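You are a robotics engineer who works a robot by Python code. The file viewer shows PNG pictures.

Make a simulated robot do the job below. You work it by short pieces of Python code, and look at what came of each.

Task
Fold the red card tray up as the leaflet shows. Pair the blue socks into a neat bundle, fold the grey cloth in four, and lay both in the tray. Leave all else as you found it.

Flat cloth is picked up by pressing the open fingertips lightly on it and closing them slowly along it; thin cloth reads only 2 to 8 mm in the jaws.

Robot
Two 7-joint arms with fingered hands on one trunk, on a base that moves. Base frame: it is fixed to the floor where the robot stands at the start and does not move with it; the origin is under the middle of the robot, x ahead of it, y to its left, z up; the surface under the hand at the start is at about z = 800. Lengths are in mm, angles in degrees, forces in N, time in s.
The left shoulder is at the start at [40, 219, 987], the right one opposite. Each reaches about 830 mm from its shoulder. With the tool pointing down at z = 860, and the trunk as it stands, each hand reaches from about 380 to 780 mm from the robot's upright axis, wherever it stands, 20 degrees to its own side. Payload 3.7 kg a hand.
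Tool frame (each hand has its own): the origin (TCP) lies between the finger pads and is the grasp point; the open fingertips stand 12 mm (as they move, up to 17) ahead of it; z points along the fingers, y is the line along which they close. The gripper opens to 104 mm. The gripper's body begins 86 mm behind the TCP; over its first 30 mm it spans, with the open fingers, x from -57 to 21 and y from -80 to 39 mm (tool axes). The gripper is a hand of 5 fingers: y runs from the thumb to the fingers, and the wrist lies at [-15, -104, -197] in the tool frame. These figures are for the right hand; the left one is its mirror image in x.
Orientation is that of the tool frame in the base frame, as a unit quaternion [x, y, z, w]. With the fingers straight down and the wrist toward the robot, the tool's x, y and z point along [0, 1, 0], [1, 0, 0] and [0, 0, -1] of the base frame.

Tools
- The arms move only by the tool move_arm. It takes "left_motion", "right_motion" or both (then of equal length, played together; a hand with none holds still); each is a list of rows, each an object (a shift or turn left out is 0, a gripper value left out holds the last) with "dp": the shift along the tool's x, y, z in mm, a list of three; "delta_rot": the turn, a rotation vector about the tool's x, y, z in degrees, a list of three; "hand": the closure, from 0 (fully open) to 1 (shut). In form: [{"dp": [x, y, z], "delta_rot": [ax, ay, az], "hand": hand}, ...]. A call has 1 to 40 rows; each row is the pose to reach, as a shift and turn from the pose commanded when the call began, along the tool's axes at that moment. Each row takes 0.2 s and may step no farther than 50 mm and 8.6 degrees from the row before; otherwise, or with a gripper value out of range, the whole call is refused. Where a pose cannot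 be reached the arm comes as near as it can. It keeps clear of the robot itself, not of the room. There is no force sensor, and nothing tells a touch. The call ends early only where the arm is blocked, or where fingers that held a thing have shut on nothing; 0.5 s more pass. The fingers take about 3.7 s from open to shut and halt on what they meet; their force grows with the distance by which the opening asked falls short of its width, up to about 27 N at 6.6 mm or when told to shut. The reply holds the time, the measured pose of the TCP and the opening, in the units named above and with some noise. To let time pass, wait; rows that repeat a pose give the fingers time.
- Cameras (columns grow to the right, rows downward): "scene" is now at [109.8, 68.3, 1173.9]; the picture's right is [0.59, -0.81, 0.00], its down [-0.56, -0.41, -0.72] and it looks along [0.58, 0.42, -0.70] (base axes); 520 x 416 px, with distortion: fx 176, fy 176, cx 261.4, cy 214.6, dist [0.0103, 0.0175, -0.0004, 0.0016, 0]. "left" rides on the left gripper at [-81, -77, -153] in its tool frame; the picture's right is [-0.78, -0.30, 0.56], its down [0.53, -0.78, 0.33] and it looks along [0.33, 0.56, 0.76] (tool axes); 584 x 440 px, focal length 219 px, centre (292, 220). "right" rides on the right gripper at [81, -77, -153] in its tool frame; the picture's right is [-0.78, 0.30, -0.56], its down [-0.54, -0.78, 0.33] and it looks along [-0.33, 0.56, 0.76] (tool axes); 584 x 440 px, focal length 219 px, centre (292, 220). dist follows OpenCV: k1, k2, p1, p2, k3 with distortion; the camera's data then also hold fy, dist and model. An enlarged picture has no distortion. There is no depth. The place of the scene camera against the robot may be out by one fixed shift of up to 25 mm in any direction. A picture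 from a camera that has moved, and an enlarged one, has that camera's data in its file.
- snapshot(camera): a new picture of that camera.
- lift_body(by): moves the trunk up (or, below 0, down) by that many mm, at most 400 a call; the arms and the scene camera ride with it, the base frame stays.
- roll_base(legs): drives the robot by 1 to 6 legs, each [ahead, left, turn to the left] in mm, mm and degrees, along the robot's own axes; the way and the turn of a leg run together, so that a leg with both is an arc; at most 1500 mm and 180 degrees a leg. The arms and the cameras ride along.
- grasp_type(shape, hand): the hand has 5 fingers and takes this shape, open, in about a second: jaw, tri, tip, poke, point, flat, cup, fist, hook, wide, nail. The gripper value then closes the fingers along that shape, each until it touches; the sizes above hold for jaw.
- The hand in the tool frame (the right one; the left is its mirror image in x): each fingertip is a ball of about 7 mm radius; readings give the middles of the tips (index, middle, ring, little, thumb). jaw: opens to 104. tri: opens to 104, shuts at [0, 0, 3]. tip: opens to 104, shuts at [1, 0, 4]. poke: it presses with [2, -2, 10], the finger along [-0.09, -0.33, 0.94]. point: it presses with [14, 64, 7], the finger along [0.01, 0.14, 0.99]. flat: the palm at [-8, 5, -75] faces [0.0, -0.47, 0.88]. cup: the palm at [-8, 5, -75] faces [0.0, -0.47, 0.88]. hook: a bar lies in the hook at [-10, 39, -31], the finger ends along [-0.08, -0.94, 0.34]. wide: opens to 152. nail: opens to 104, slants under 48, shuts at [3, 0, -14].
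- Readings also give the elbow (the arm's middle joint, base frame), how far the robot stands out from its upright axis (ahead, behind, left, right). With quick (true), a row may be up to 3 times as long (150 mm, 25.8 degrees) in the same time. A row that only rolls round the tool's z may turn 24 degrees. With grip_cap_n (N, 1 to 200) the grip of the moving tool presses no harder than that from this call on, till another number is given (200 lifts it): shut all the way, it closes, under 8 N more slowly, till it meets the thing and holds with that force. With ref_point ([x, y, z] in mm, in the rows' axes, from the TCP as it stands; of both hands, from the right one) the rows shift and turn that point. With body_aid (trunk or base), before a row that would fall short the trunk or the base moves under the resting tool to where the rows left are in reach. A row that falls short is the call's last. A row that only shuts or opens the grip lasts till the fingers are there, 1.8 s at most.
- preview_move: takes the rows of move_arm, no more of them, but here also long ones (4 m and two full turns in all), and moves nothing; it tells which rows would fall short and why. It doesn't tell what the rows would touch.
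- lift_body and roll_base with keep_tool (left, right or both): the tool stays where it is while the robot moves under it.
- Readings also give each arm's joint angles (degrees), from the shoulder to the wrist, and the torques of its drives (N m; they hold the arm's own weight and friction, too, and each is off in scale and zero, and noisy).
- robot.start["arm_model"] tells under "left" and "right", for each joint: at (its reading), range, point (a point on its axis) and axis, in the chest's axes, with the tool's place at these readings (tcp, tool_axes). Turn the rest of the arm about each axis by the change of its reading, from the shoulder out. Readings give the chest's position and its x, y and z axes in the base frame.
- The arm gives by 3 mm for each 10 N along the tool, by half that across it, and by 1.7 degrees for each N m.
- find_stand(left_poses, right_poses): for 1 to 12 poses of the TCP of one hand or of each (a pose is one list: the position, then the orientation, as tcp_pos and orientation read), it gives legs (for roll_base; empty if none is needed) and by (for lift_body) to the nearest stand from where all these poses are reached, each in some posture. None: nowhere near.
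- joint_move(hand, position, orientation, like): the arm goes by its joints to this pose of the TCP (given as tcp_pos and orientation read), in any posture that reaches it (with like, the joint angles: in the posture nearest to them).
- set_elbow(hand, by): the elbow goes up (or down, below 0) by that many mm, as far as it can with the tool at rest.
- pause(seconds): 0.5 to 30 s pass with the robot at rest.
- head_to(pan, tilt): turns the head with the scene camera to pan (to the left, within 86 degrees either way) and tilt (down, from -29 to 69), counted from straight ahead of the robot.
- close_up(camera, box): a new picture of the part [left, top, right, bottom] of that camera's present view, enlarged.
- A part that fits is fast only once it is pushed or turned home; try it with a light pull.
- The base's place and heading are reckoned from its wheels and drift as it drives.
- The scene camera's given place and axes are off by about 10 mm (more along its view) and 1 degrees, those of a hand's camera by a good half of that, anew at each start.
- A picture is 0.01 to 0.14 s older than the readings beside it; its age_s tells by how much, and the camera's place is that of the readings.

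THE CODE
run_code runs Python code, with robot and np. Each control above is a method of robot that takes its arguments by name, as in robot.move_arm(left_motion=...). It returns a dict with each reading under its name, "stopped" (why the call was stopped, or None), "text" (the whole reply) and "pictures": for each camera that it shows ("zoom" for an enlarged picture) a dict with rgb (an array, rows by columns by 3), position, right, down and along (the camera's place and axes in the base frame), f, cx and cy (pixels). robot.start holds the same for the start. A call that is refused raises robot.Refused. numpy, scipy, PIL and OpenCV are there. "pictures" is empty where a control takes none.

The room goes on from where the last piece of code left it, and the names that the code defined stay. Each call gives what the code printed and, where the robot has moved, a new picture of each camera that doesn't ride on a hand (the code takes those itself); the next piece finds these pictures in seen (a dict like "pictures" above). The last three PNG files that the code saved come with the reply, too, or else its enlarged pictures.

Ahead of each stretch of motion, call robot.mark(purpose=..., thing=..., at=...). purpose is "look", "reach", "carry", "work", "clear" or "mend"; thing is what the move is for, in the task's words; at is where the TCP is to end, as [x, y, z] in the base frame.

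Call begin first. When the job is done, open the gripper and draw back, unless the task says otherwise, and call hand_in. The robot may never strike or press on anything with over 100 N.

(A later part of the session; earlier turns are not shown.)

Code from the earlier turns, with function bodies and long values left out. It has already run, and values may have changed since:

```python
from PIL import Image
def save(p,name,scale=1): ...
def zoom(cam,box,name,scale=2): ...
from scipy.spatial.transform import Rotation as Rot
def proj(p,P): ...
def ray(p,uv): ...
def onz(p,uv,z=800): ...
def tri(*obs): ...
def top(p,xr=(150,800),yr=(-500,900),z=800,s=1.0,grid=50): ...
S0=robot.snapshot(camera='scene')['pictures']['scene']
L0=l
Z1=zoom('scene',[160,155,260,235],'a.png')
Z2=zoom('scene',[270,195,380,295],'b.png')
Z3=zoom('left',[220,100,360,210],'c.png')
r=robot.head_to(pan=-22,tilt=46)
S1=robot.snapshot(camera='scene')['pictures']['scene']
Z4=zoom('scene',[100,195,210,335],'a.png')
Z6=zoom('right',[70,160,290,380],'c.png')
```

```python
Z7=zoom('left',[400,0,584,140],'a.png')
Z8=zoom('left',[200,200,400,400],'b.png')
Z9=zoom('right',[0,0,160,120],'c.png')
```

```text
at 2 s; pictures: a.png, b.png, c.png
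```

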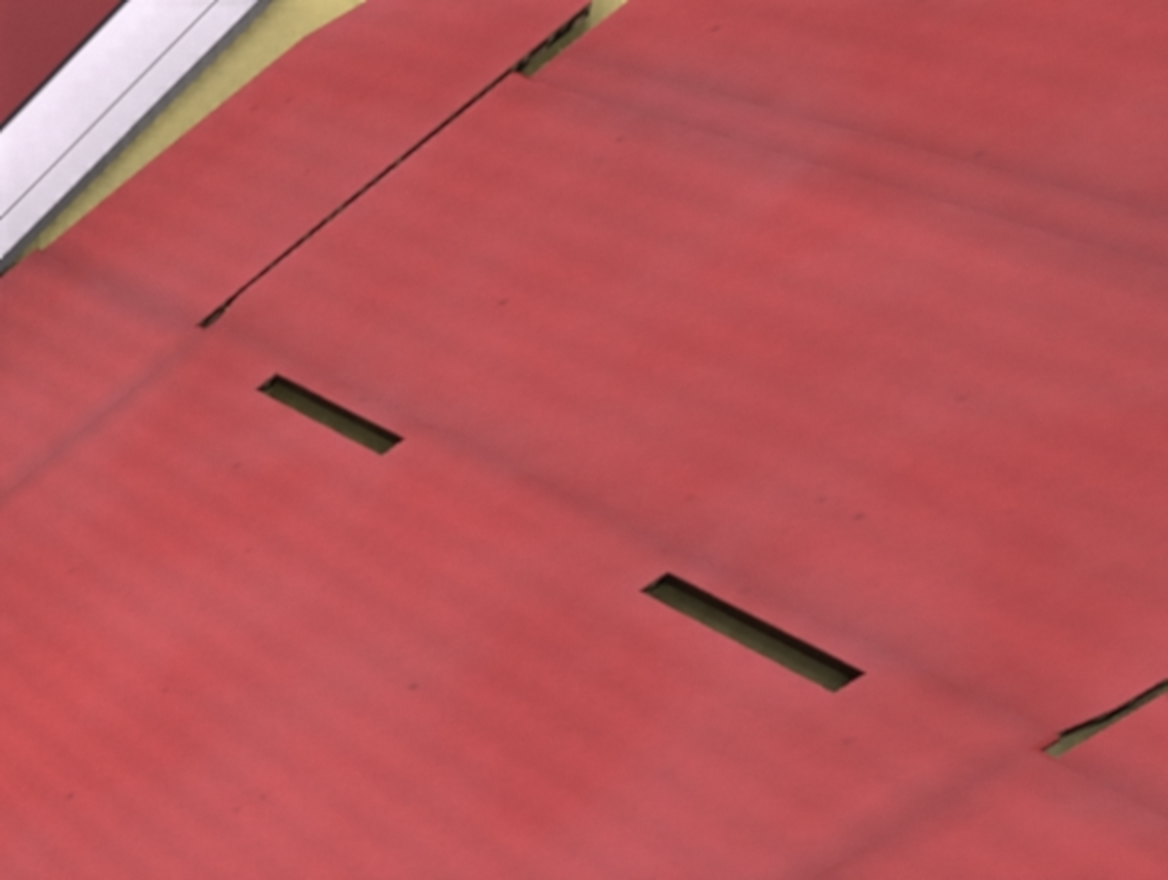

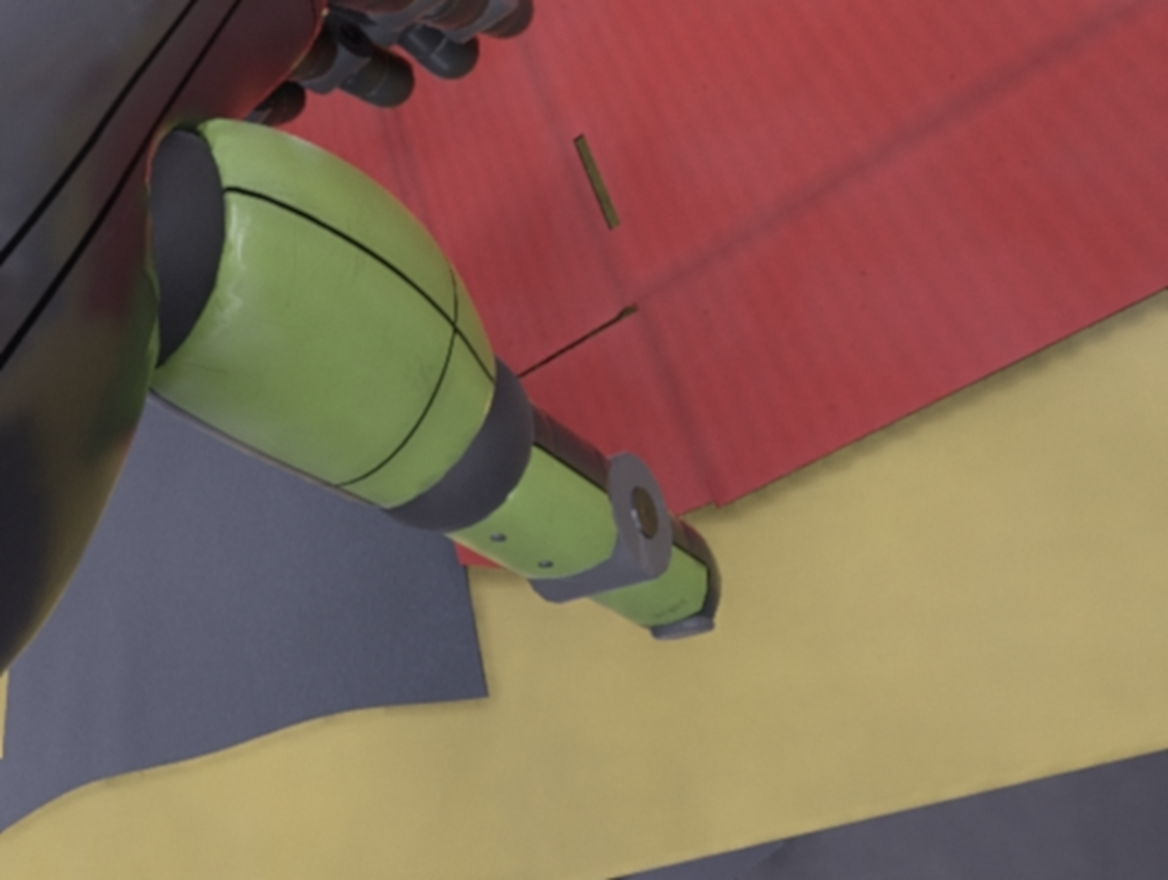

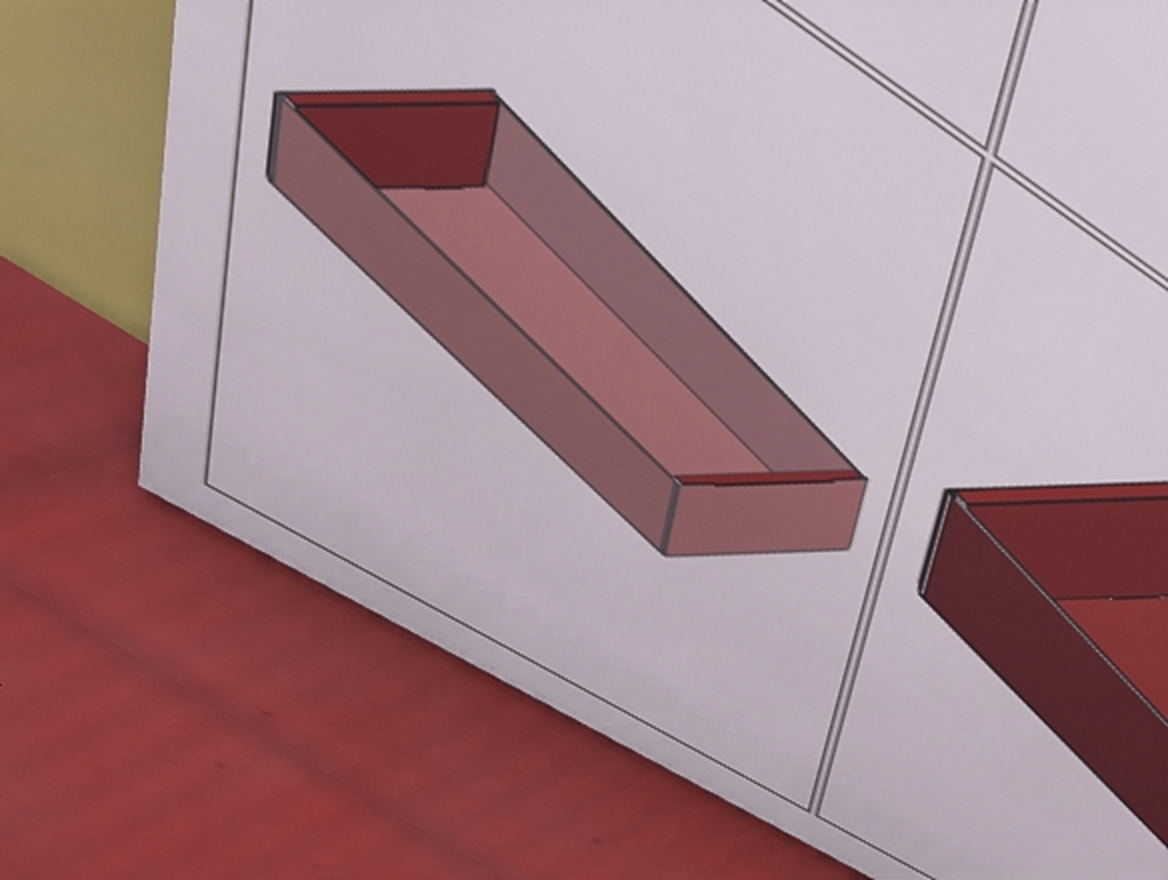

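```python
from scipy.optimize import least_squares
OBS=[]
def add(p,cam,d,sc=2,head=0):
    for k,uv in d.items(): OBS.append((p,cam,k,(np.array(uv,float)+0.5)/sc-0.5,head))
add(Z2,'scene',dict(RFa=(386,158),RFb=(398,161),RFc=(355,221),RFd=(342,218),RNa=(256,331),RNb=(269,335),RNc=(213,412),RNd=(200,408),IF=(805,293),IN=(627,705),EN1=(271,742),EN2=(378,760),EN3=(439,648),WNR=(58,632),EF1=(650,103),EF2=(707,149),EF3=(674,209),LBR=(877,133)))
add(Z4,'scene',dict(RFa=(338,283),RFb=(349,281),RFc=(340,350),RFd=(328,352),RNa=(310,486),RNb=(323,483),RNc=(309,577),RNd=(296,579),IF=(672,157),IN=(717,478),EN1=(511,738),EN2=(590,668),EN3=(585,561),EF1=(512,114),EF2=(565,114),EF3=(567,171),LBR=(655,37)))
add(Z6,'right',dict(RFa=(609,187),RFb=(619,191),RFc=(569,262),RFd=(558,258),RNa=(458,391),RNb=(470,395),RNc=(400,492),RNd=(387,488),IF=(902,316),IN=(736,694),EN1=(432,829),EN2=(533,811),EN3=(597,686),WNR=(194,790),EF1=(826,138),EF2=(861,184),EF3=(830,243),LBR=(964,174)))
add(Z7,'left',dict(RFa=(257,389),RFb=(277,373),RFc=(404,438),RFd=(383,455),RNa=(640,590),RNb=(668,572),RNc=(866,673),RNd=(836,692),EF1=(316,30)))
add(Z1,'scene',dict(LFb=(805,297),LFa=(814,301),LNb=(607,441),LNa=(616,445),LNd=(534,505),LNc=(525,501),LBL=(919,229),CL=(57,581),WNL=(294,665)))
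add(Z8,'left',dict(LNb=(573,138),LNa=(583,134),LNd=(620,225),LNc=(610,229),CL=(487,696),WNL=(717,506)))
add(Z3,'left',dict(LBL=(458,522),LFb=(505,703),LFa=(520,690)))
add(Z9,'right',dict(LBL=(138,484)))
def corr(p,cam,C,head=0):
    q=dict(p); M=np.array([p['right'],p['down'],p['along']],float).T
    U,_,Vt=np.linalg.svd(M); M=U@Vt
    c=C[cam]; M2=M@Rot.from_rotvec(np.radians(c[:3])).as_matrix()
    pos=np.array(p['position'],float)+M@c[3:6]
    if cam=='scene': pos=pos+Rot.from_euler('z',head,degrees=True).apply(c[6:9])
    q.update(position=pos,right=M2[:,0],down=M2[:,1],along=M2[:,2]); return q
def BA(OBS,extra=None):
    names=sorted({o[2] for o in OBS})
    X0=[]
    for n in names:
        ob=[(o[0],o[3]) for o in OBS if o[2]==n]
        X0.append(onz(*ob[0],800) if len(ob)<2 else tri(*ob)[0])
    def un(v): return dict(scene=v[:9],left=v[9:15],right=v[15:21]),dict(zip(names,v[21:].reshape(-1,3)))
    def f(v):
        C,P=un(v); r=[]; cache={}
        for p,cam,k,uv,h in OBS:
            if id(p) not in cache: cache[id(p)]=corr(p,cam,C,h)
            r+=list((proj(cache[id(p)],P[k])-uv)/0.7)
        r+=list(C['scene']/np.array([.7,.7,.7,6,6,9,10,10,10]))+list(C['left']/np.array([.4,.4,.4,4,4,5]))+list(C['right']/np.array([.4,.4,.4,4,4,5]))
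        if extra: r+=extra(C,P)
        return np.array(r)
    s=least_squares(f,np.r_[np.zeros(21),np.ravel(X0)],loss='soft_l1')
    C,P=un(s.x); print('rms',np.sqrt(np.mean(s.fun**2)),'max',np.abs(s.fun).max())
    return C,P
def ex(C,P):
    ks=[k for k in P if k[:2] in('RF','RN','LF','LN')]; m=np.mean([P[k][2] for k in ks])
    return [(P[k][2]-m)/0.5 for k in ks]
C,P=BA(OBS,ex)
np.set_printoptions(precision=1,suppress=True,linewidth=160)
for k in C: print(k,np.round(C[k],2).tolist())
for k in P: print(k,P[k])
```

```text
rms 0.5827590587639291 max 2.2945661395375185
scene [-0.47, -0.85, 0.88, -0.12, -6.54, 5.01, 7.3, -6.49, 5.24]
left [0.32, -0.11, -0.07, 3.4, -0.17, 2.23]
right [0.43, -0.01, 0.55, -1.45, -1.14, -7.59]
CL [267.2 557.4 804.1]
EF1 [592.1 116.  806.1]
EF2 [582.6  91.4 804.3]
EF3 [544.5  91.2 804.8]
EN1 [296.3 113.4 803.8]
EN2 [308.   88.8 804.5]
EN3 [346.2  89.3 803.6]
IF [530.7  44.1 805.8]
IN [359.3  42.5 804.7]
LBL [566.5 463.4 804.8]
LBR [623.2  44.6 806.3]
LFa [508.4 464.3 805.2]
LFb [508.3 468.8 805.1]
LNa [410.5 463.4 805.2]
LNb [410.8 467.5 805.2]
LNc [374.4 466.9 805.1]
LNd [374.2 463.  805.1]
RFa [511.7 183.9 805.2]
RFb [511.9 179.6 805.2]
RFc [475.4 179.2 805.1]
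RFd [475.1 183.5 805.1]
RNa [414.1 183.1 805. ]
RNb [414.1 178.7 805.1]
RNc [377.2 178.5 805.2]
RNd [377.2 182.7 805. ]
WNL [286.5 467.3 804.7]
WNR [289.4 175.7 804.4]
at 2 s; pictures: none, as the robot has not moved
```

```python
Image.fromarray(top(corr(Z6,'right',C),xr=(270,640),yr=(20,260),z=805,s=3,grid=10)).save('a.png')
Image.fromarray(top(corr(Z1,'scene',C),xr=(240,640),yr=(380,700),z=805,s=3,grid=20)).save('b.png')
```

```text
at 2 s; pictures: a.png, b.png
```

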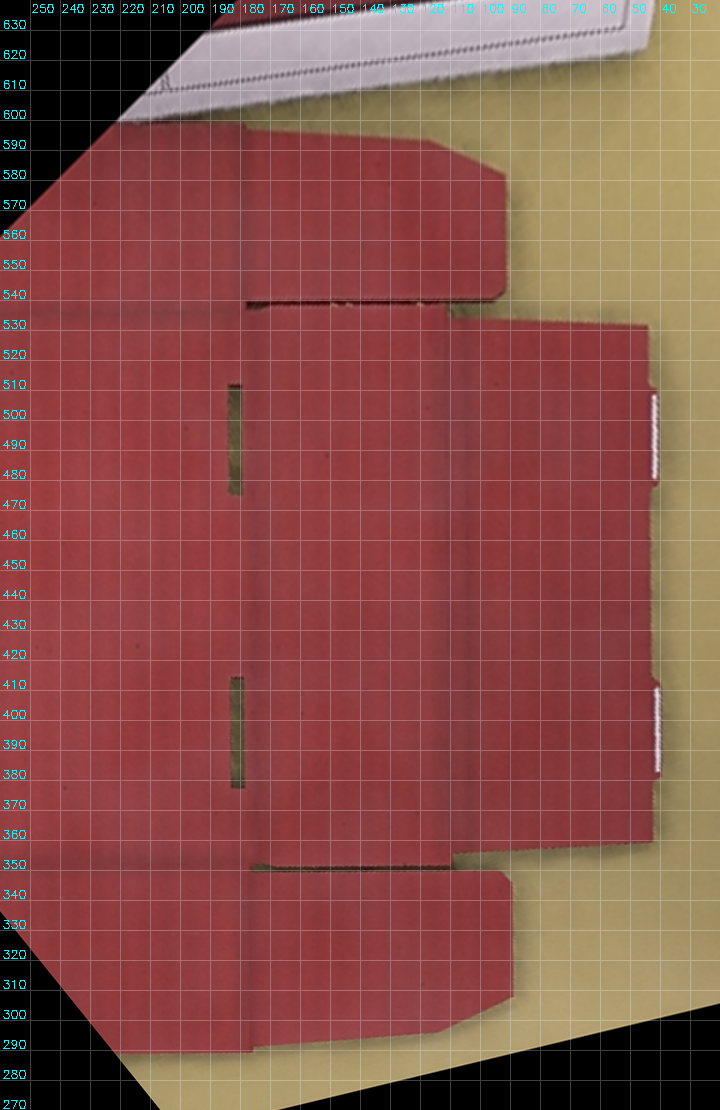

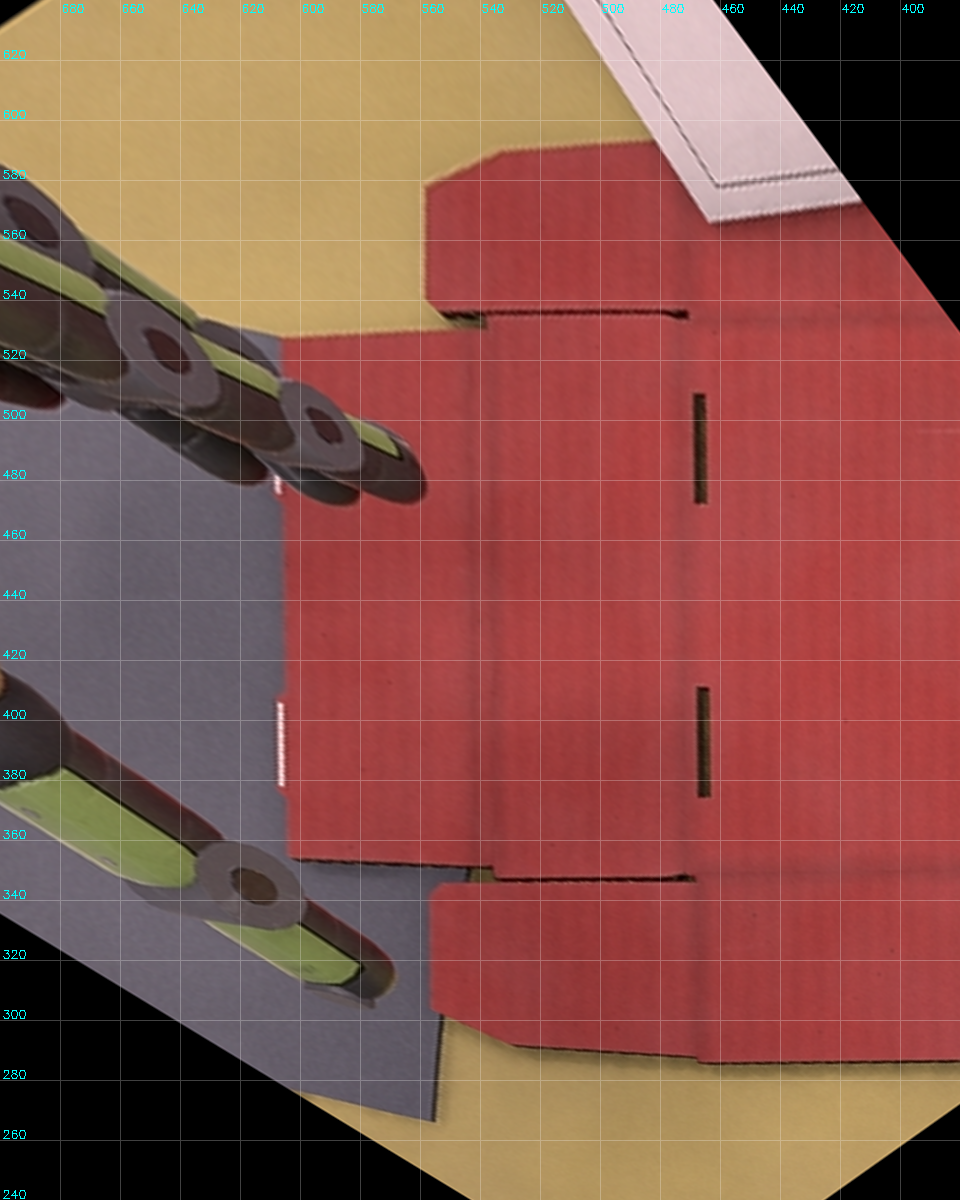

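```python
AM=robot.start['arm_model']
def rotm(a,t):
    K=np.array([[0,-a[2],a[1]],[a[2],0,-a[0]],[-a[1],a[0],0]]); return np.eye(3)+np.sin(t)*K+(1-np.cos(t))*K@K
AMn={h:dict(at=np.array(m['at']),pt=np.array(m['point']),ax=np.array(m['axis'])/np.linalg.norm(m['axis'],axis=1)[:,None],tcp=np.array(m['tcp']),R=Rot.from_matrix(np.array(m['tool_axes']).T).as_matrix(),rng=np.array(m['range'])) for h,m in AM.items()}
def fk(h,q):
    m=AMn[h]; R=np.eye(3); t=np.zeros(3); pts=[];axs=[]
    for i in range(7):
        pts.append(R@m['pt'][i]+t); axs.append(R@m['ax'][i])
        Ri=rotm(m['ax'][i],np.radians(q[i]-m['at'][i])); ti=m['pt'][i]-Ri@m['pt'][i]
        t=R@ti+t; R=R@Ri
    return R@m['tcp']+t,R@m['R'],np.array(pts),np.array(axs)
def jac(h,q):
    p,R,pts,axs=fk(h,q); return np.vstack([np.cross(axs,p-pts).T,axs.T])
def ik(h,p,R,q0,it=60):
    m=AMn[h]; q=np.array(q0,float); mid=m['rng'].mean(1); hw=(m['rng'][:,1]-m['rng'][:,0])/2
    for i in range(it):
        pp,RR,pts,axs=fk(h,q); e=np.r_[(p-pp)/200,Rot.from_matrix(R@RR.T).as_rotvec()]
        J=np.vstack([np.cross(axs,pp-pts).T/200,axs.T]); Jp=J.T@np.linalg.inv(J@J.T+1e-3*np.eye(6))
        u=(q-mid)/hw
        dq=Jp@e+(np.eye(7)-Jp@J)@(-0.15*u**5)*(i<it-10)
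        dq*=min(1,0.35/max(1e-9,np.abs(dq).max()))
        q=np.clip(q+np.degrees(dq),m['rng'][:,0]+1,m['rng'][:,1]-1)
    pp,RR,pts,_=fk(h,q)
    err=np.linalg.norm(p-pp)+200*np.linalg.norm(Rot.from_matrix(R@RR.T).as_rotvec())
    return q,err,np.min(np.minimum(q-m['rng'][:,0],m['rng'][:,1]-q)),pts[3]
RD=np.array([[0,1,0],[1,0,0],[0,0,-1.]]).T
def ori(yaw=0,pitch=0,roll=0):
    # pitch>0: fingers point more forward (index side rises, wrist drops); roll about the forward axis
    return Rot.from_euler('z',yaw,degrees=True).as_matrix()@Rot.from_euler('y',-pitch,degrees=True).as_matrix()@Rot.from_euler('x',roll,degrees=True).as_matrix()@RD
qR=np.array([20,-0+35,-30,90,-60,50,0.])
for zc in (986,1100,1180):
    print('chest z',zc)
    for (x,y,yaw) in [(350,0,0),(450,0,0),(650,0,0),(700,-50,0),(500,-280,90),(500,-150,90),(500,-80,90),(500,0,60),(500,-150,0),(600,-150,0),(400,-150,0),(500,-150,-45)]:
        best=None
        for q0 in (qR,AMn['right']['at'],[60,30,-60,90,-90,70,-40]):
            s=ik('right',np.array([x,y,815-zc]),ori(yaw),q0)
            if s[1]<3 and (best is None or s[2]>best[2]): best=s
        print((x,y,yaw),None if best is None else (best[0].round(0),round(best[2]),(best[3]+[0,0,zc]).round(0)))
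```

```text
chest z 986
(350, 0, 0) (array([105.,  16., -97., 130.,  66., -94., 115.]), 14, array([ 340., -288., 1066.]))
(450, 0, 0) (array([ 109.,   18., -105.,  113., -114.,   79.,  -80.]), 31, array([ 332., -300., 1083.]))
(650, 0, 0) (array([  98.,    6., -100.,   61., -110.,   65., -119.]), 29, array([ 354., -237., 1028.]))
(700, -50, 0) (array([  96.,    6.,  -98.,   46., -106.,   61., -134.]), 29, array([ 356., -235., 1015.]))
(500, -280, 90) (array([ 85.,  55., -77.,  77., -60.,  84., 112.]), 31, array([ 237., -470.,  973.]))
(500, -150, 90) (array([ 85.,  44., -78.,  85., -66.,  75., 129.]), 40, array([ 282., -427.,  969.]))
(500, -80, 90) (array([ 86.,  35., -78.,  85., -70.,  71., 137.]), 35, array([ 309., -389.,  969.]))
(500, 0, 60) (array([  54.,    7.,  -31.,   96., -130.,   99.,  171.]), 1, array([ 306., -249.,  814.]))
(500, -150, 0) (array([ 101.,   45.,  -98.,  115., -119.,   75., -105.]), 29, array([ 274., -432., 1027.]))
(600, -150, 0) (array([  99.,   35.,  -99.,   90., -114.,   66., -118.]), 48, array([ 307., -389., 1026.]))
(400, -150, 0) (array([ 103.,   51.,  -98.,  137., -120.,   83.,  -91.]), 7, array([ 251., -454., 1033.]))
(500, -150, -45) (array([ 113.,   27., -114.,  106., -105.,   91.,  -58.]), 24, array([ 311., -349., 1093.]))
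chest z 1100
(350, 0, 0) (array([ 100.,    9., -117.,  128., -131.,   85.,  -53.]), 16, array([ 353., -255., 1143.]))
(450, 0, 0) (array([  94.,   16., -111.,  111., -132.,   77.,  -74.]), 32, array([ 350., -290., 1114.]))
(650, 0, 0) (array([  87.,    5., -104.,   58., -119.,   57., -113.]), 28, array([ 357., -229., 1080.]))
(700, -50, 0) (array([  85.,    4., -102.,   42., -113.,   51., -130.]), 27, array([ 356., -225., 1069.]))
(500, -280, 90) (array([ 68.,  53., -71.,  74., -67.,  77., 104.]), 38, array([ 233., -464., 1029.]))
(500, -150, 90) (array([ 69.,  42., -73.,  83., -75.,  69., 122.]), 46, array([ 273., -420., 1016.]))
(500, -80, 90) (array([ 69.,  34., -73.,  83., -81.,  66., 131.]), 41, array([ 298., -382., 1007.]))
(500, 0, 60) (array([  41.,    9.,  -34.,   93., -136.,   86.,  164.]), 8, array([ 259., -259.,  873.]))
(500, -150, 0) (array([ 57.,  42., -66., 113.,  35., -83.,  64.]), 31, array([ 253., -418.,  971.]))
(600, -150, 0) (array([ 65.,  33., -69.,  88.,  40., -72.,  53.]), 43, array([ 294., -377.,  989.]))
(400, -150, 0) (array([  81.,   50., -101.,  134., -144.,   81.,  -88.]), 10, array([ 256., -451., 1063.]))
(500, -150, -45) (array([  97.,   26., -116.,  104., -120.,   88.,  -52.]), 27, array([ 332., -344., 1127.]))
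chest z 1180
(350, 0, 0) (array([  86.,    9., -123.,  121., -144.,   85.,  -53.]), 20, array([ 354., -252., 1146.]))
(450, 0, 0) (array([ 31.,   9., -55., 105.,   0., -93.,  55.]), 22, array([ 211., -257.,  915.]))
(650, 0, 0) (array([  79.,    1., -107.,   49., -124.,   50., -112.]), 24, array([ 350., -210., 1112.]))
(700, -50, 0) (array([  76.,   -2., -103.,   28., -113.,   43., -134.]), 21, array([ 346., -192., 1100.]))
(500, -280, 90) (array([ 59.,  49., -69.,  67., -70.,  72.,  97.]), 43, array([ 234., -447., 1070.]))
(500, -150, 90) (array([ 60.,  39., -71.,  76., -79.,  64., 115.]), 51, array([ 267., -405., 1054.]))
(500, -80, 90) (array([ 60.,  31., -72.,  76., -85.,  62., 123.]), 49, array([ 288., -367., 1045.]))
(500, 0, 60) (array([  34.,    9.,  -35.,   87., -139.,   76.,  157.]), 15, array([ 230., -258.,  928.]))
(500, -150, 0) (array([ 41.,  37., -58., 107.,  22., -77.,  58.]), 37, array([ 219., -398.,  986.]))
(600, -150, 0) (array([ 54.,  29., -64.,  81.,  30., -66.,  51.]), 49, array([ 275., -359., 1017.]))
(400, -150, 0) (array([ 24.,  40., -51., 126.,  12., -86.,  60.]), 18, array([ 152., -414.,  954.]))
(500, -150, -45) (array([  86.,   24., -116.,   97., -129.,   85.,  -50.]), 30, array([ 335., -334., 1148.]))
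at 2 s; pictures: none, as the robot has not moved
```

```python
seedB=np.array([50,35,-62,100,28,-76,57.])
for zc in (1100,1160,1220):
    print('chest z',zc)
    for (x,y,z,yaw,pit) in [(385,-70,800,0,12),(385,-70,800,0,30),(480,-70,870,0,0),(665,-70,800,0,-12),(665,-70,800,0,-30),(560,-70,870,0,-12),(431,-235,820,0,0),(615,-235,820,0,0),(523,-275,800,90,12),(523,-275,800,90,30),(523,-120,940,90,0),(523,-150,820,90,0),(523,-60,810,90,0),(523,-60,810,45,0)]:
        q=seedB.copy()
        for yy in np.linspace(0,yaw,4): s=ik('right',np.array([x,y,z-zc]),ori(yy,pit),q); q=s[0]
        print((x,y,z,yaw,pit),s[0].round(0),round(s[1],1),round(s[2]),(s[3]+[0,0,zc]).round(0))
print(fk('left',np.array([50,35,62,100,-28,76,-57.]))[:2],fk('right',seedB)[:2])
S0c=corr(S0,'scene',C);S1c=corr(S1,'scene',C)
print('leaflet top-left',onz(S0c,(267,87),1050),onz(S0c,(267,87),1100))
print('table edge',[onz(corr(L0,'left',C),uv,802) for uv in [(163,432),(300,406),(584,335)]],[onz(S1c,uv,802) for uv in [(125,415),(300,330),(420,286)]])
```

```text
chest z 1100
(385, -70, 800, 0, 12) [  6.   9. -40. 134. -21. -95.  34.] 0.0 10 [  89. -255.  788.]
(385, -70, 800, 0, 30) [ -6.  14. -45. 134. -41. -71.  44.] 0.0 10 [  22. -283.  789.]
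(480, -70, 870, 0, 0) [ 87.  32. -93. 115.  49. -83.  86.] 0.0 29 [ 319. -372. 1083.]
(665, -70, 800, 0, -12) [ 76.   5. -73.  40.  54. -68.  36.] 0.0 28 [ 349. -230. 1027.]
(665, -70, 800, 0, -30) [ 78.  -2. -70.  23.  62. -80.  24.] 52.4 21 [ 351. -192. 1043.]
(560, -70, 870, 0, -12) [ 87.  24. -88.  84.  65. -78.  63.] 0.0 37 [ 338. -330. 1084.]
(431, -235, 820, 0, 0) [ 56.  64. -69. 129.  39. -74.  66.] 0.0 15 [ 171. -499. 1018.]
(615, -235, 820, 0, 0) [ 65.  41. -67.  84.  47. -66.  43.] 0.0 49 [ 270. -418. 1002.]
(523, -275, 800, 90, 12) [ 55.  44. -47.  59. 109. -87. -85.] 0.0 28 [ 245. -429.  975.]
(523, -275, 800, 90, 30) [ 67.  45. -83.  42. -27.  86.  73.] 0.0 29 [ 261. -431. 1009.]
(523, -120, 940, 90, 0) [ 80.  35. -67.  78. 106. -81. -49.] 0.0 34 [ 307. -389. 1063.]
(523, -150, 820, 90, 0) [ 65.  37. -63.  76. 100. -75. -60.] 0.0 40 [ 283. -398.  997.]
(523, -60, 810, 90, 0) [ 66.  27. -67.  74.  94. -71. -51.] 0.0 44 [ 309. -347.  988.]
(523, -60, 810, 45, 0) [ 65.  34. -73.  96.  61. -59.  16.] 0.0 48 [ 291. -384.  991.]
chest z 1160
(385, -70, 800, 0, 12) [  1.  13. -42. 127. -22. -83.  41.] 0.0 17 [  61. -281.  848.]
(385, -70, 800, 0, 30) [ -6.  20. -48. 125. -46. -65.  58.] 0.0 19 [  22. -313.  856.]
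(480, -70, 870, 0, 0) [ 73.  32. -88. 112.  37. -84.  83.] 0.0 31 [ 308. -370. 1078.]
(665, -70, 800, 0, -12) [ 70.   1. -69.  31.  49. -61.  33.] 0.0 24 [ 341. -207. 1059.]
(665, -70, 800, 0, -30) [ 73.  -2. -74.  23.  63. -74.  25.] 63.9 21 [ 344. -193. 1074.]
(560, -70, 870, 0, -12) [ 77.  23. -85.  83.  56. -76.  62.] 0.0 39 [ 333. -327. 1096.]
(431, -235, 820, 0, 0) [ 41.  61. -63. 124.  29. -70.  65.] 0.0 20 [ 158. -489. 1036.]
(615, -235, 820, 0, 0) [ 56.  38. -62.  80.  40. -61.  41.] 0.0 54 [ 261. -404. 1023.]
(523, -275, 800, 90, 12) [ 51.  39. -45.  51. 106. -85. -93.] 0.0 30 [ 247. -410. 1011.]
(523, -275, 800, 90, 30) [ 62.  35. -78.  25. -31.  91.  64.] 0.0 23 [ 279. -389. 1035.]
(523, -120, 940, 90, 0) [ 73.  35. -66.  78. 102. -77. -52.] 0.0 38 [ 300. -389. 1089.]
(523, -150, 820, 90, 0) [ 59.  35. -62.  71.  96. -72. -65.] 0.0 43 [ 276. -387. 1027.]
(523, -60, 810, 90, 0) [ 60.  24. -66.  69.  91. -68. -57.] 0.0 47 [ 300. -336. 1018.]
(523, -60, 810, 45, 0) [ 57.  32. -71.  92.  55. -55.  12.] 0.0 52 [ 276. -373. 1012.]
chest z 1220
(385, -70, 800, 0, 12) [  2.  19. -47. 118. -24. -74.  53.] 0.0 26 [  62. -310.  916.]
(385, -70, 800, 0, 30) [ -5.  22. -52. 114. -52. -60.  71.] 0.0 30 [  25. -323.  919.]
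(480, -70, 870, 0, 0) [ 57.  30. -79. 108.  25. -82.  76.] 0.0 33 [ 280. -362. 1067.]
(665, -70, 800, 0, -12) [ 69. -12. -72.   3.  58. -47.  20.] 6.2 1 [ 329. -139. 1117.]
(665, -70, 800, 0, -30) [ 68.  -1. -80.  23.  67. -68.  26.] 81.2 21 [ 336. -196. 1107.]
(560, -70, 870, 0, -12) [ 67.  21. -80.  79.  48. -74.  60.] 0.0 41 [ 321. -317. 1106.]
(431, -235, 820, 0, 0) [ 29.  56. -58. 117.  20. -65.  63.] 0.0 27 [ 142. -475. 1057.]
(615, -235, 820, 0, 0) [ 49.  34. -59.  73.  35. -55.  39.] 0.0 57 [ 252. -386. 1050.]
(523, -275, 800, 90, 12) [  49.   32.  -42.   37.  101.  -85. -103.] 0.0 30 [ 259. -379. 1052.]
(523, -275, 800, 90, 30) [ 54.  33. -64.  23. -43.  90.  62.] 26.0 21 [ 268. -379. 1064.]
(523, -120, 940, 90, 0) [ 66.  34. -65.  76.  98. -74. -56.] 0.0 41 [ 292. -384. 1116.]
(523, -150, 820, 90, 0) [ 53.  31. -60.  64.  94. -69. -72.] 0.0 46 [ 271. -369. 1059.]
(523, -60, 810, 90, 0) [ 54.  21. -64.  61.  89. -64. -64.] 0.0 44 [ 291. -317. 1051.]
(523, -60, 810, 45, 0) [ 50.  29. -69.  85.  51. -49.   7.] 0.0 52 [ 262. -359. 1039.]
(array([120.2, 494.9, 245.2]), array([[-0.4,  0.6, -0.7],
       [-0.6, -0.7, -0.2],
       [-0.6,  0.4,  0.7]])) (array([ 539.8, -145.2, -336.6]), array([[ 0.,  1.,  0.],
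       [ 1., -0., -0.],
       [-0.,  0., -1.]]))
leaflet top-left [ 803.5  542.4 1050. ] [ 542.7  360.  1100. ]
table edge [array([237.1, 814.5, 802. ]), array([214.5, 544.7, 802. ]), array([202.5, 289.2, 802. ])] [array([188.9, 142.6, 802. ]), array([ 176.9, -131. ,  802. ]), array([ 154.5, -396.9,  802. ])]
at 2 s; pictures: none, as the robot has not moved
```

```python
print(fk('left',np.array([50,35,62,100,-28,-76,-57.]))[:2])
ST=None
def upd(r,show=True):
    global ST; ST=r
    if show:
        for h in('left','right'):
            print(h,np.array(r[h+'_tcp_pos']),'ypr',np.round(ypr(Rot.from_quat(r[h+'_orientation']).as_matrix()),1),'w',r[h+'_width'],'q',np.round(r[h+'_joint angles']))
        print('t',r['time_s'],'stopped',r['stopped'],'base',r['robot x, y, heading'],'chest',r['chest position'])
    return r
def ypr(R):
    a=Rot.from_matrix(R@RD.T).as_euler('ZYX',degrees=True); return np.array([a[0],-a[1],a[2]])
robot.mark(purpose='reach',thing='red card tray',at=[280,296,1183])
upd(robot.lift_body(by=165),False)
upd(robot.roll_base(legs=[[-140,225,0]]),False)
upd(robot.head_to(pan=0,tilt=52))
print(ST['text'])
```

```text
(array([204.6, 795.8, -53.3]), array([[-0.7,  0.6, -0.3],
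       [ 0.3,  0.7,  0.6],
       [ 0.6,  0.3, -0.7]]))
left [ 182.2  662.3 1083.5] ypr [-0.5  0.  -0.2] w 103.5 q [ -16.   72.   62.  125.   85. -102.   19.]
right [ 283.4  294.9 1182.3] ypr [-0.3 -0.2 -0.4] w 103.8 q [119.   5. -78.  92. -97. 102. -95.]
t 8.0 stopped None base [-139.3, 226.4, -0.3] chest [-136.7, 227.5, 1150.6]
time_s: 8.0
left_tcp_pos: [182.2, 662.3, 1083.5]
left_orientation: [0.71, 0.704, -0.001, 0.001]
left_width: 103.5
left_shape: jaw
left_fingertips: [[-5.3, 57.8, 3.4], [11.0, 59.3, 3.9], [28.6, 59.9, 0.1], [43.4, 57.1, -19.0], [0.2, -58.7, 1.3]]
left_joint angles: [-16.3, 71.7, 61.7, 125.0, 85.0, -101.7, 18.8]
left_joint torques: [5.34, 11.92, 5.65, -1.44, -0.23, 0.77, 0.01]
left_elbow: [-110.0, 751.0, 1069.1]
right_tcp_pos: [283.4, 294.9, 1182.3]
right_orientation: [0.709, 0.705, -0.004, 0.001]
right_width: 103.8
right_shape: jaw
right_fingertips: [[5.5, 57.6, 2.9], [-10.9, 58.5, 2.9], [-27.9, 58.7, 0.0], [-43.1, 56.2, -19.8], [0.1, -59.6, 2.4]]
right_joint angles: [119.2, 5.4, -77.8, 92.2, -97.2, 101.9, -94.9]
right_joint torques: [12.1, 3.02, 5.24, -1.76, -0.72, -0.06, 0.06]
right_elbow: [176.0, -6.1, 1309.8]
trunk travel left (down, up): [-388.0, 83.0]
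robot x, y, heading: [-139.3, 226.4, -0.3]
stands out: [500.0, 350.0, 590.0, 280.0]
chest position: [-136.7, 227.5, 1150.6]
chest axes: [[1.0, -0.0039, -0.0009], [0.0039, 1.0, -0.0023], [0.001, 0.0023, 1.0]]
head pan, tilt: [-0.1, 52.0]
at 8 s; pictures: scene
```

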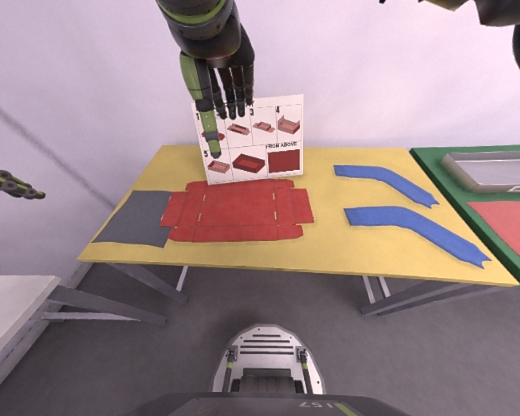

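```python
import itertools
Mx=np.diag([1,-1,1.]);Tx=np.diag([-1,1,1.])
qt=np.array([50,35,-62,100,28,-76,57.]); pr,Rr,ptr,_=fk('right',qt)
for sg in itertools.product([1,-1],repeat=5):
    s=np.array([1,1,*sg]); p,R,pt,_=fk('left',qt*s)
    if np.linalg.norm(p-Mx@pr)<30: print(s,p,Mx@pr,np.abs(R-Mx@Rr@Tx).max()); 
S2=robot.snapshot(camera='scene')['pictures']['scene']
Z10=zoom('scene',[150,165,330,255],'a.png',2.5)
Image.fromarray(top(corr(S2,'scene',C),xr=(100,900),yr=(-550,950),z=803)).save('b.png')
Z11=zoom('scene',[75,170,195,270],'c.png',2)
```

```text
[1 1 1 1 1 1 1] [ 539.7  142.1 -335.8] [ 539.8  145.2 -336.6] 0.004528476163939881
at 8 s; pictures: a.png, b.png, c.png
```

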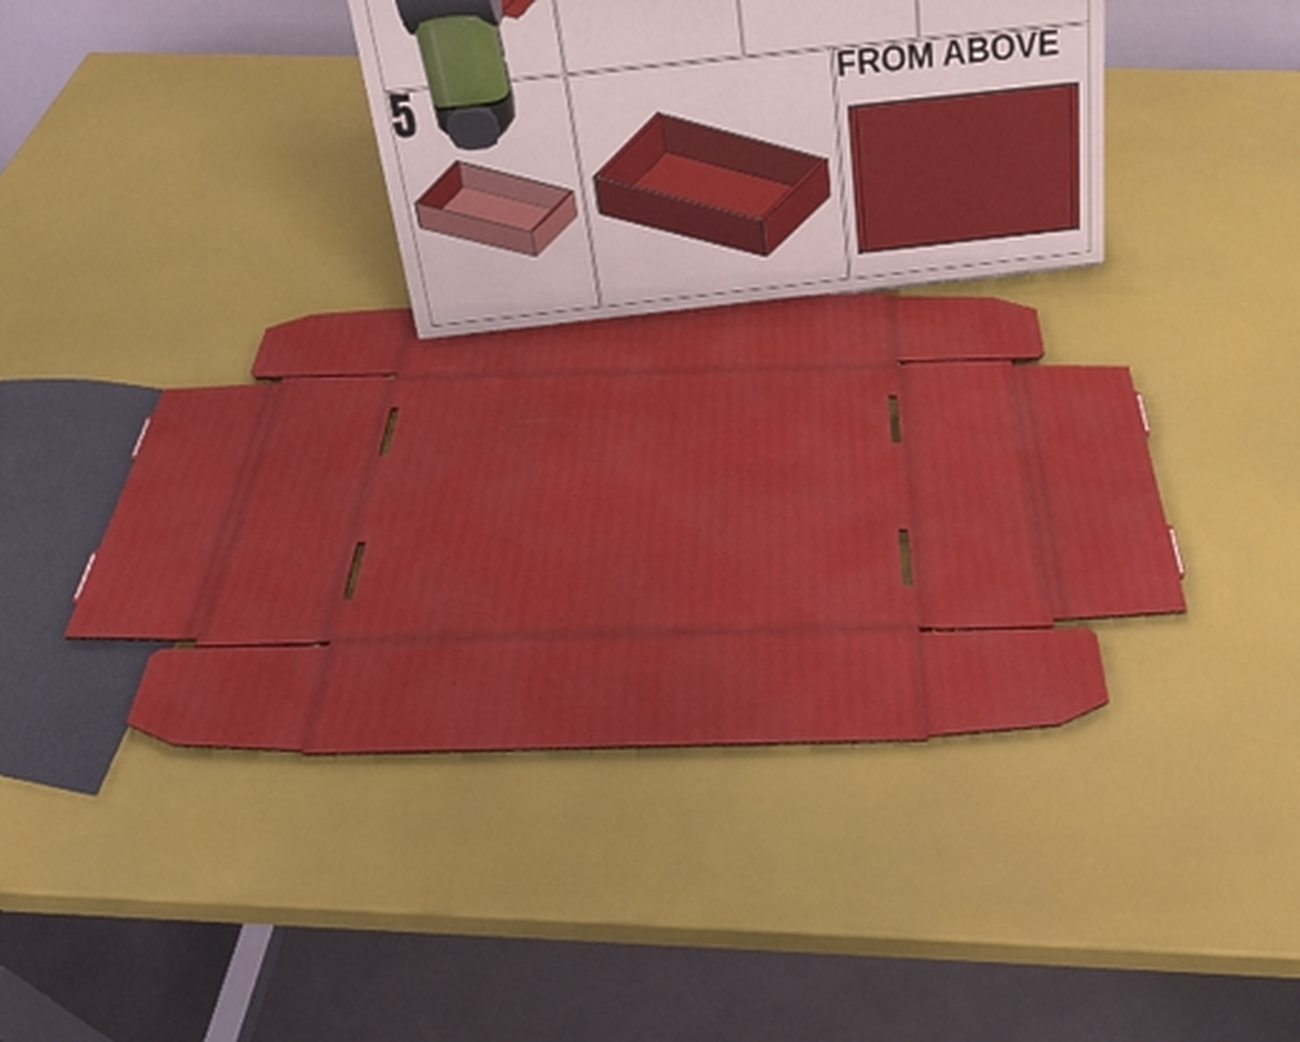

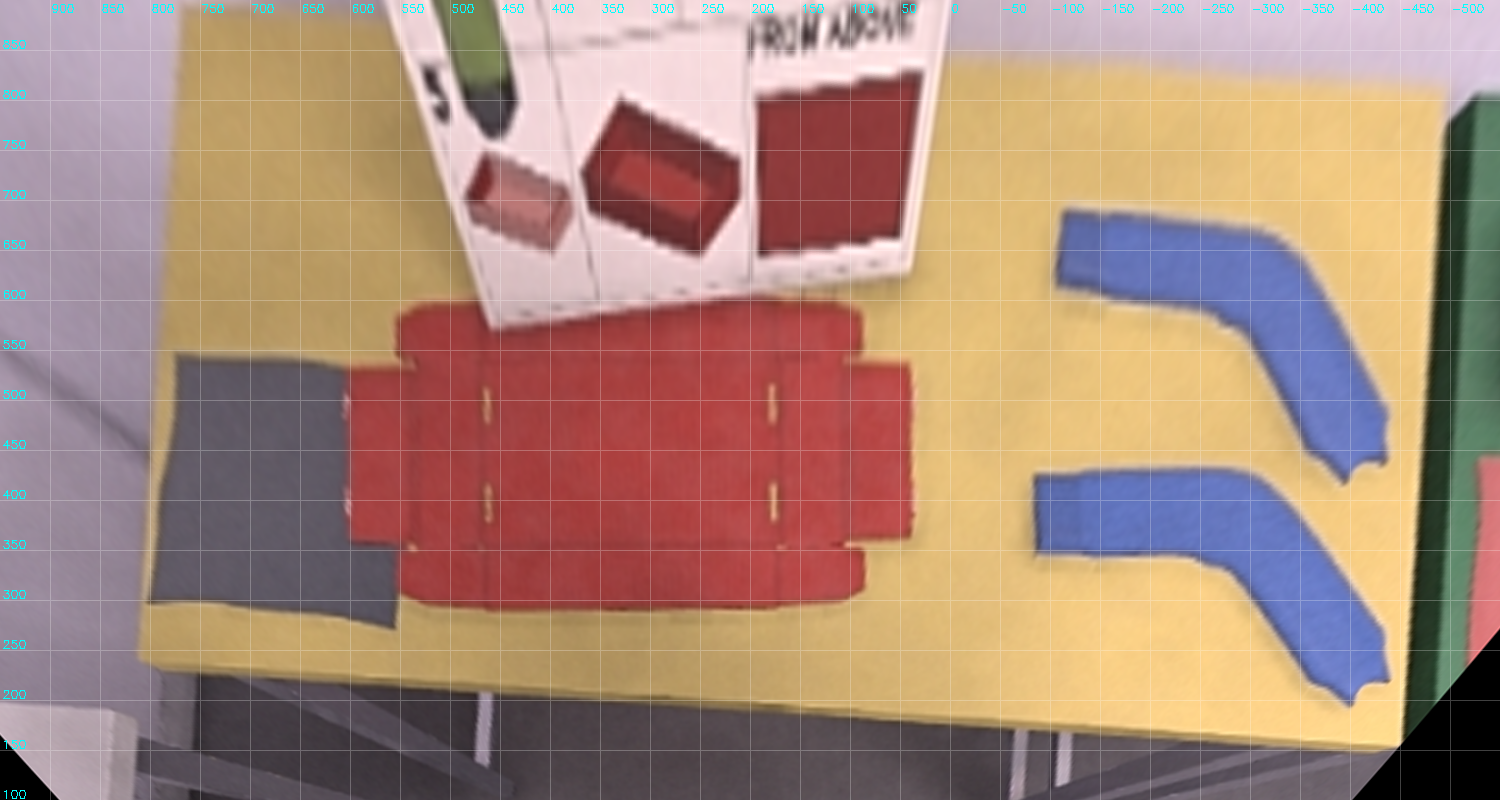

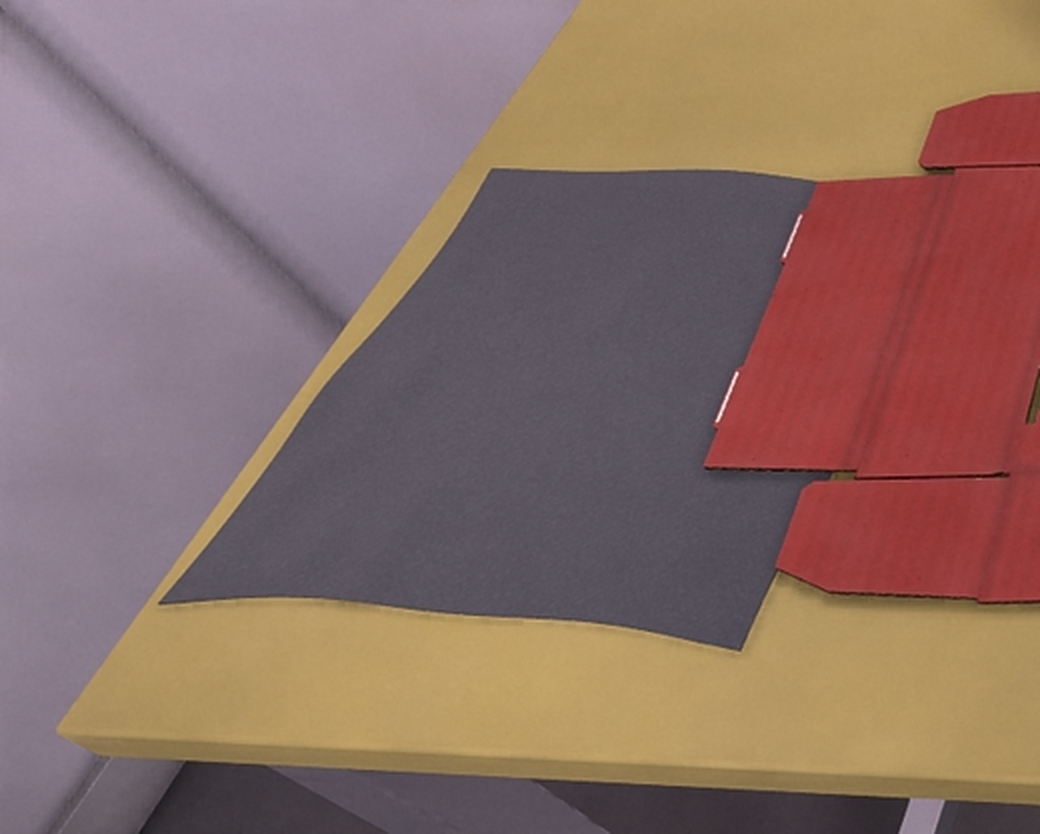

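```python
def chest():
    return np.array(ST['chest position']),Rot.from_matrix(np.array(ST['chest axes']).T).as_matrix()
def ikw(h,p,R,q0):
    c,A=chest(); return ik(h,A.T@(np.array(p,float)-c),A.T@R,q0)
def fkw(h,q):
    c,A=chest(); p,R,pts,axs=fk(h,q); return A@p+c,A@R,pts@A.T+c,axs@A.T
sR=ikw('right',[235,120,930],ori(0,0),seedB); sL=ikw('left',[400,400,930],ori(-90,0),[60,24,-66,69,91,-68,-57])
for h,s in(('right',sR),('left',sL)):
    print(h,s[0],s[1],s[2]); q0=np.array(ST[h+'_joint angles'])
    for t in np.linspace(0,1,9):
        p,R,pts,_=fkw(h,q0+(s[0]-q0)*t); print('  ',p.round(0),'elbow',pts[3].round(0),'z',R[:,2])
```

```text
right [ 86.6  40.8 -92.6 139.4  48.  -94.2  97.5] 3.030553847965325e-13 4.581171694480076
   [ 283.  293. 1183.] elbow [ 177.   -6. 1310.] z [-0. -0. -1.]
   [ 216.  367. 1154.] elbow [ 187.  -30. 1288.] z [-0.4  0.5 -0.8]
   [ 158.  414. 1184.] elbow [ 192.  -54. 1266.] z [-0.5  0.8 -0.2]
   [ 155.  429. 1236.] elbow [ 195.  -78. 1243.] z [-0.2  0.9  0.3]
   [ 207.  414. 1258.] elbow [ 193. -101. 1219.] z [0.4 0.8 0.4]
   [ 277.  373. 1218.] elbow [ 189. -124. 1197.] z [ 0.8  0.6 -0. ]
   [ 317.  309. 1125.] elbow [ 180. -146. 1175.] z [ 0.8  0.4 -0.5]
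   [ 302.  223. 1015.] elbow [ 169. -167. 1154.] z [ 0.4  0.2 -0.9]
   [235. 120. 930.] elbow [ 154. -187. 1135.] z [ 0. -0. -1.]
left [ 72.   38.8 -62.5  72.7 103.7 -81.9 -60.2] 4.1953050919856286e-13 33.08440113523113
   [ 182.  660. 1086.] elbow [-109.  751. 1069.] z [ 0.  0. -1.]
   [ 205.  650. 1052.] elbow [ -91.  743. 1043.] z [-0.  -0.1 -1. ]
   [ 233.  627. 1020.] elbow [ -65.  732. 1021.] z [-0.1 -0.2 -1. ]
   [265. 592. 994.] elbow [ -31.  719. 1006.] z [-0.1 -0.2 -1. ]
   [296. 548. 972.] elbow [   7.  704. 1000.] z [-0.1 -0.3 -1. ]
   [326. 500. 957.] elbow [  47.  687. 1005.] z [-0.1 -0.2 -1. ]
   [351. 455. 945.] elbow [  87.  668. 1020.] z [-0.1 -0.2 -1. ]
   [375. 420. 935.] elbow [ 123.  649. 1045.] z [-0.1 -0.1 -1. ]
   [400. 400. 930.] elbow [ 153.  628. 1080.] z [-0. -0. -1.]
at 8 s; pictures: none, as the robot has not moved
```

```python
def quat(R): return Rot.from_matrix(R).as_quat().tolist()
sR=ikw('right',[255,130,900],ori(0,0),[30,25,-55,125,5,-88,60]); print(sR)
robot.mark(purpose='reach',thing='red card tray',at=[255,130,900])
upd(robot.joint_move(hand='right',position=[255,130,900],orientation=quat(ori(0,0)),like=sR[0].tolist()))
robot.mark(purpose='reach',thing='red card tray',at=[425,380,860])
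sL=ikw('left',[425,380,860],ori(-90,0),[60,24,-66,69,91,-68,-57]); print(sL)
upd(robot.joint_move(hand='left',position=[425,380,860],orientation=quat(ori(-90,0)),like=sL[0].tolist()))
r=upd(robot.grasp_type(shape='nail',hand='right'))
print(r['right_fingertips'])
save(robot.snapshot(camera='left')['pictures']['left'],'l.png',2);save(robot.snapshot(camera='right')['pictures']['right'],'r.png',2)
```

```text
(array([ 69.2,  38.3, -81.1, 133.9,  37.9, -98.3,  87.6]), np.float64(4.2373307687629055e-13), np.float64(10.10422351745268), array([ 285.1, -402.4,  -90. ]))
left [ 182.   662.5 1083.5] ypr [-0.5  0.1 -0.1] w 103.5 q [ -16.   72.   62.  125.   85. -102.   18.]
right [255.6 130.7 900. ] ypr [0.2 0.2 0.1] w 103.8 q [ 67.  38. -79. 134.  37. -99.  86.]
t 13.5 stopped None base [-139.3, 226.4, -0.3] chest [-137.1, 226.5, 1149.9]
(array([ 66.3,  30.6, -60.7,  61. ,  98.3, -78.8, -67.9]), np.float64(5.272318677086597e-13), np.float64(36.219861012535574), array([ 301.6,  363.7, -102.9]))
left [424.7 380.7 860. ] ypr [-90.    0.1  -0.1] w 103.8 q [ 65.  30. -58.  62.  96. -80. -67.]
right [255.9 129.6 900. ] ypr [0.2 0.2 0.1] w 103.8 q [ 67.  38. -79. 134.  37. -99.  86.]
t 18.3 stopped None base [-139.3, 226.4, -0.3] chest [-135.2, 225.2, 1149.7]
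left [424.7 380.6 860.1] ypr [-90.    0.1  -0.1] w 103.8 q [ 65.  30. -58.  62.  96. -80. -67.]
right [255.9 129.5 900. ] ypr [0.1 0.2 0.1] w 103.2 q [ 67.  38. -79. 134.  37. -99.  86.]
t 19.2 stopped None base [-139.3, 226.4, -0.3] chest [-135.1, 225.2, 1149.7]
[[0.9, 57.7, 3.0], [-9.5, -3.8, -42.1], [-25.5, -6.2, -52.0], [-37.4, -8.5, -55.9], [0.1, -59.6, 2.4]]
at 19 s; pictures: scene, l.png, r.png
```

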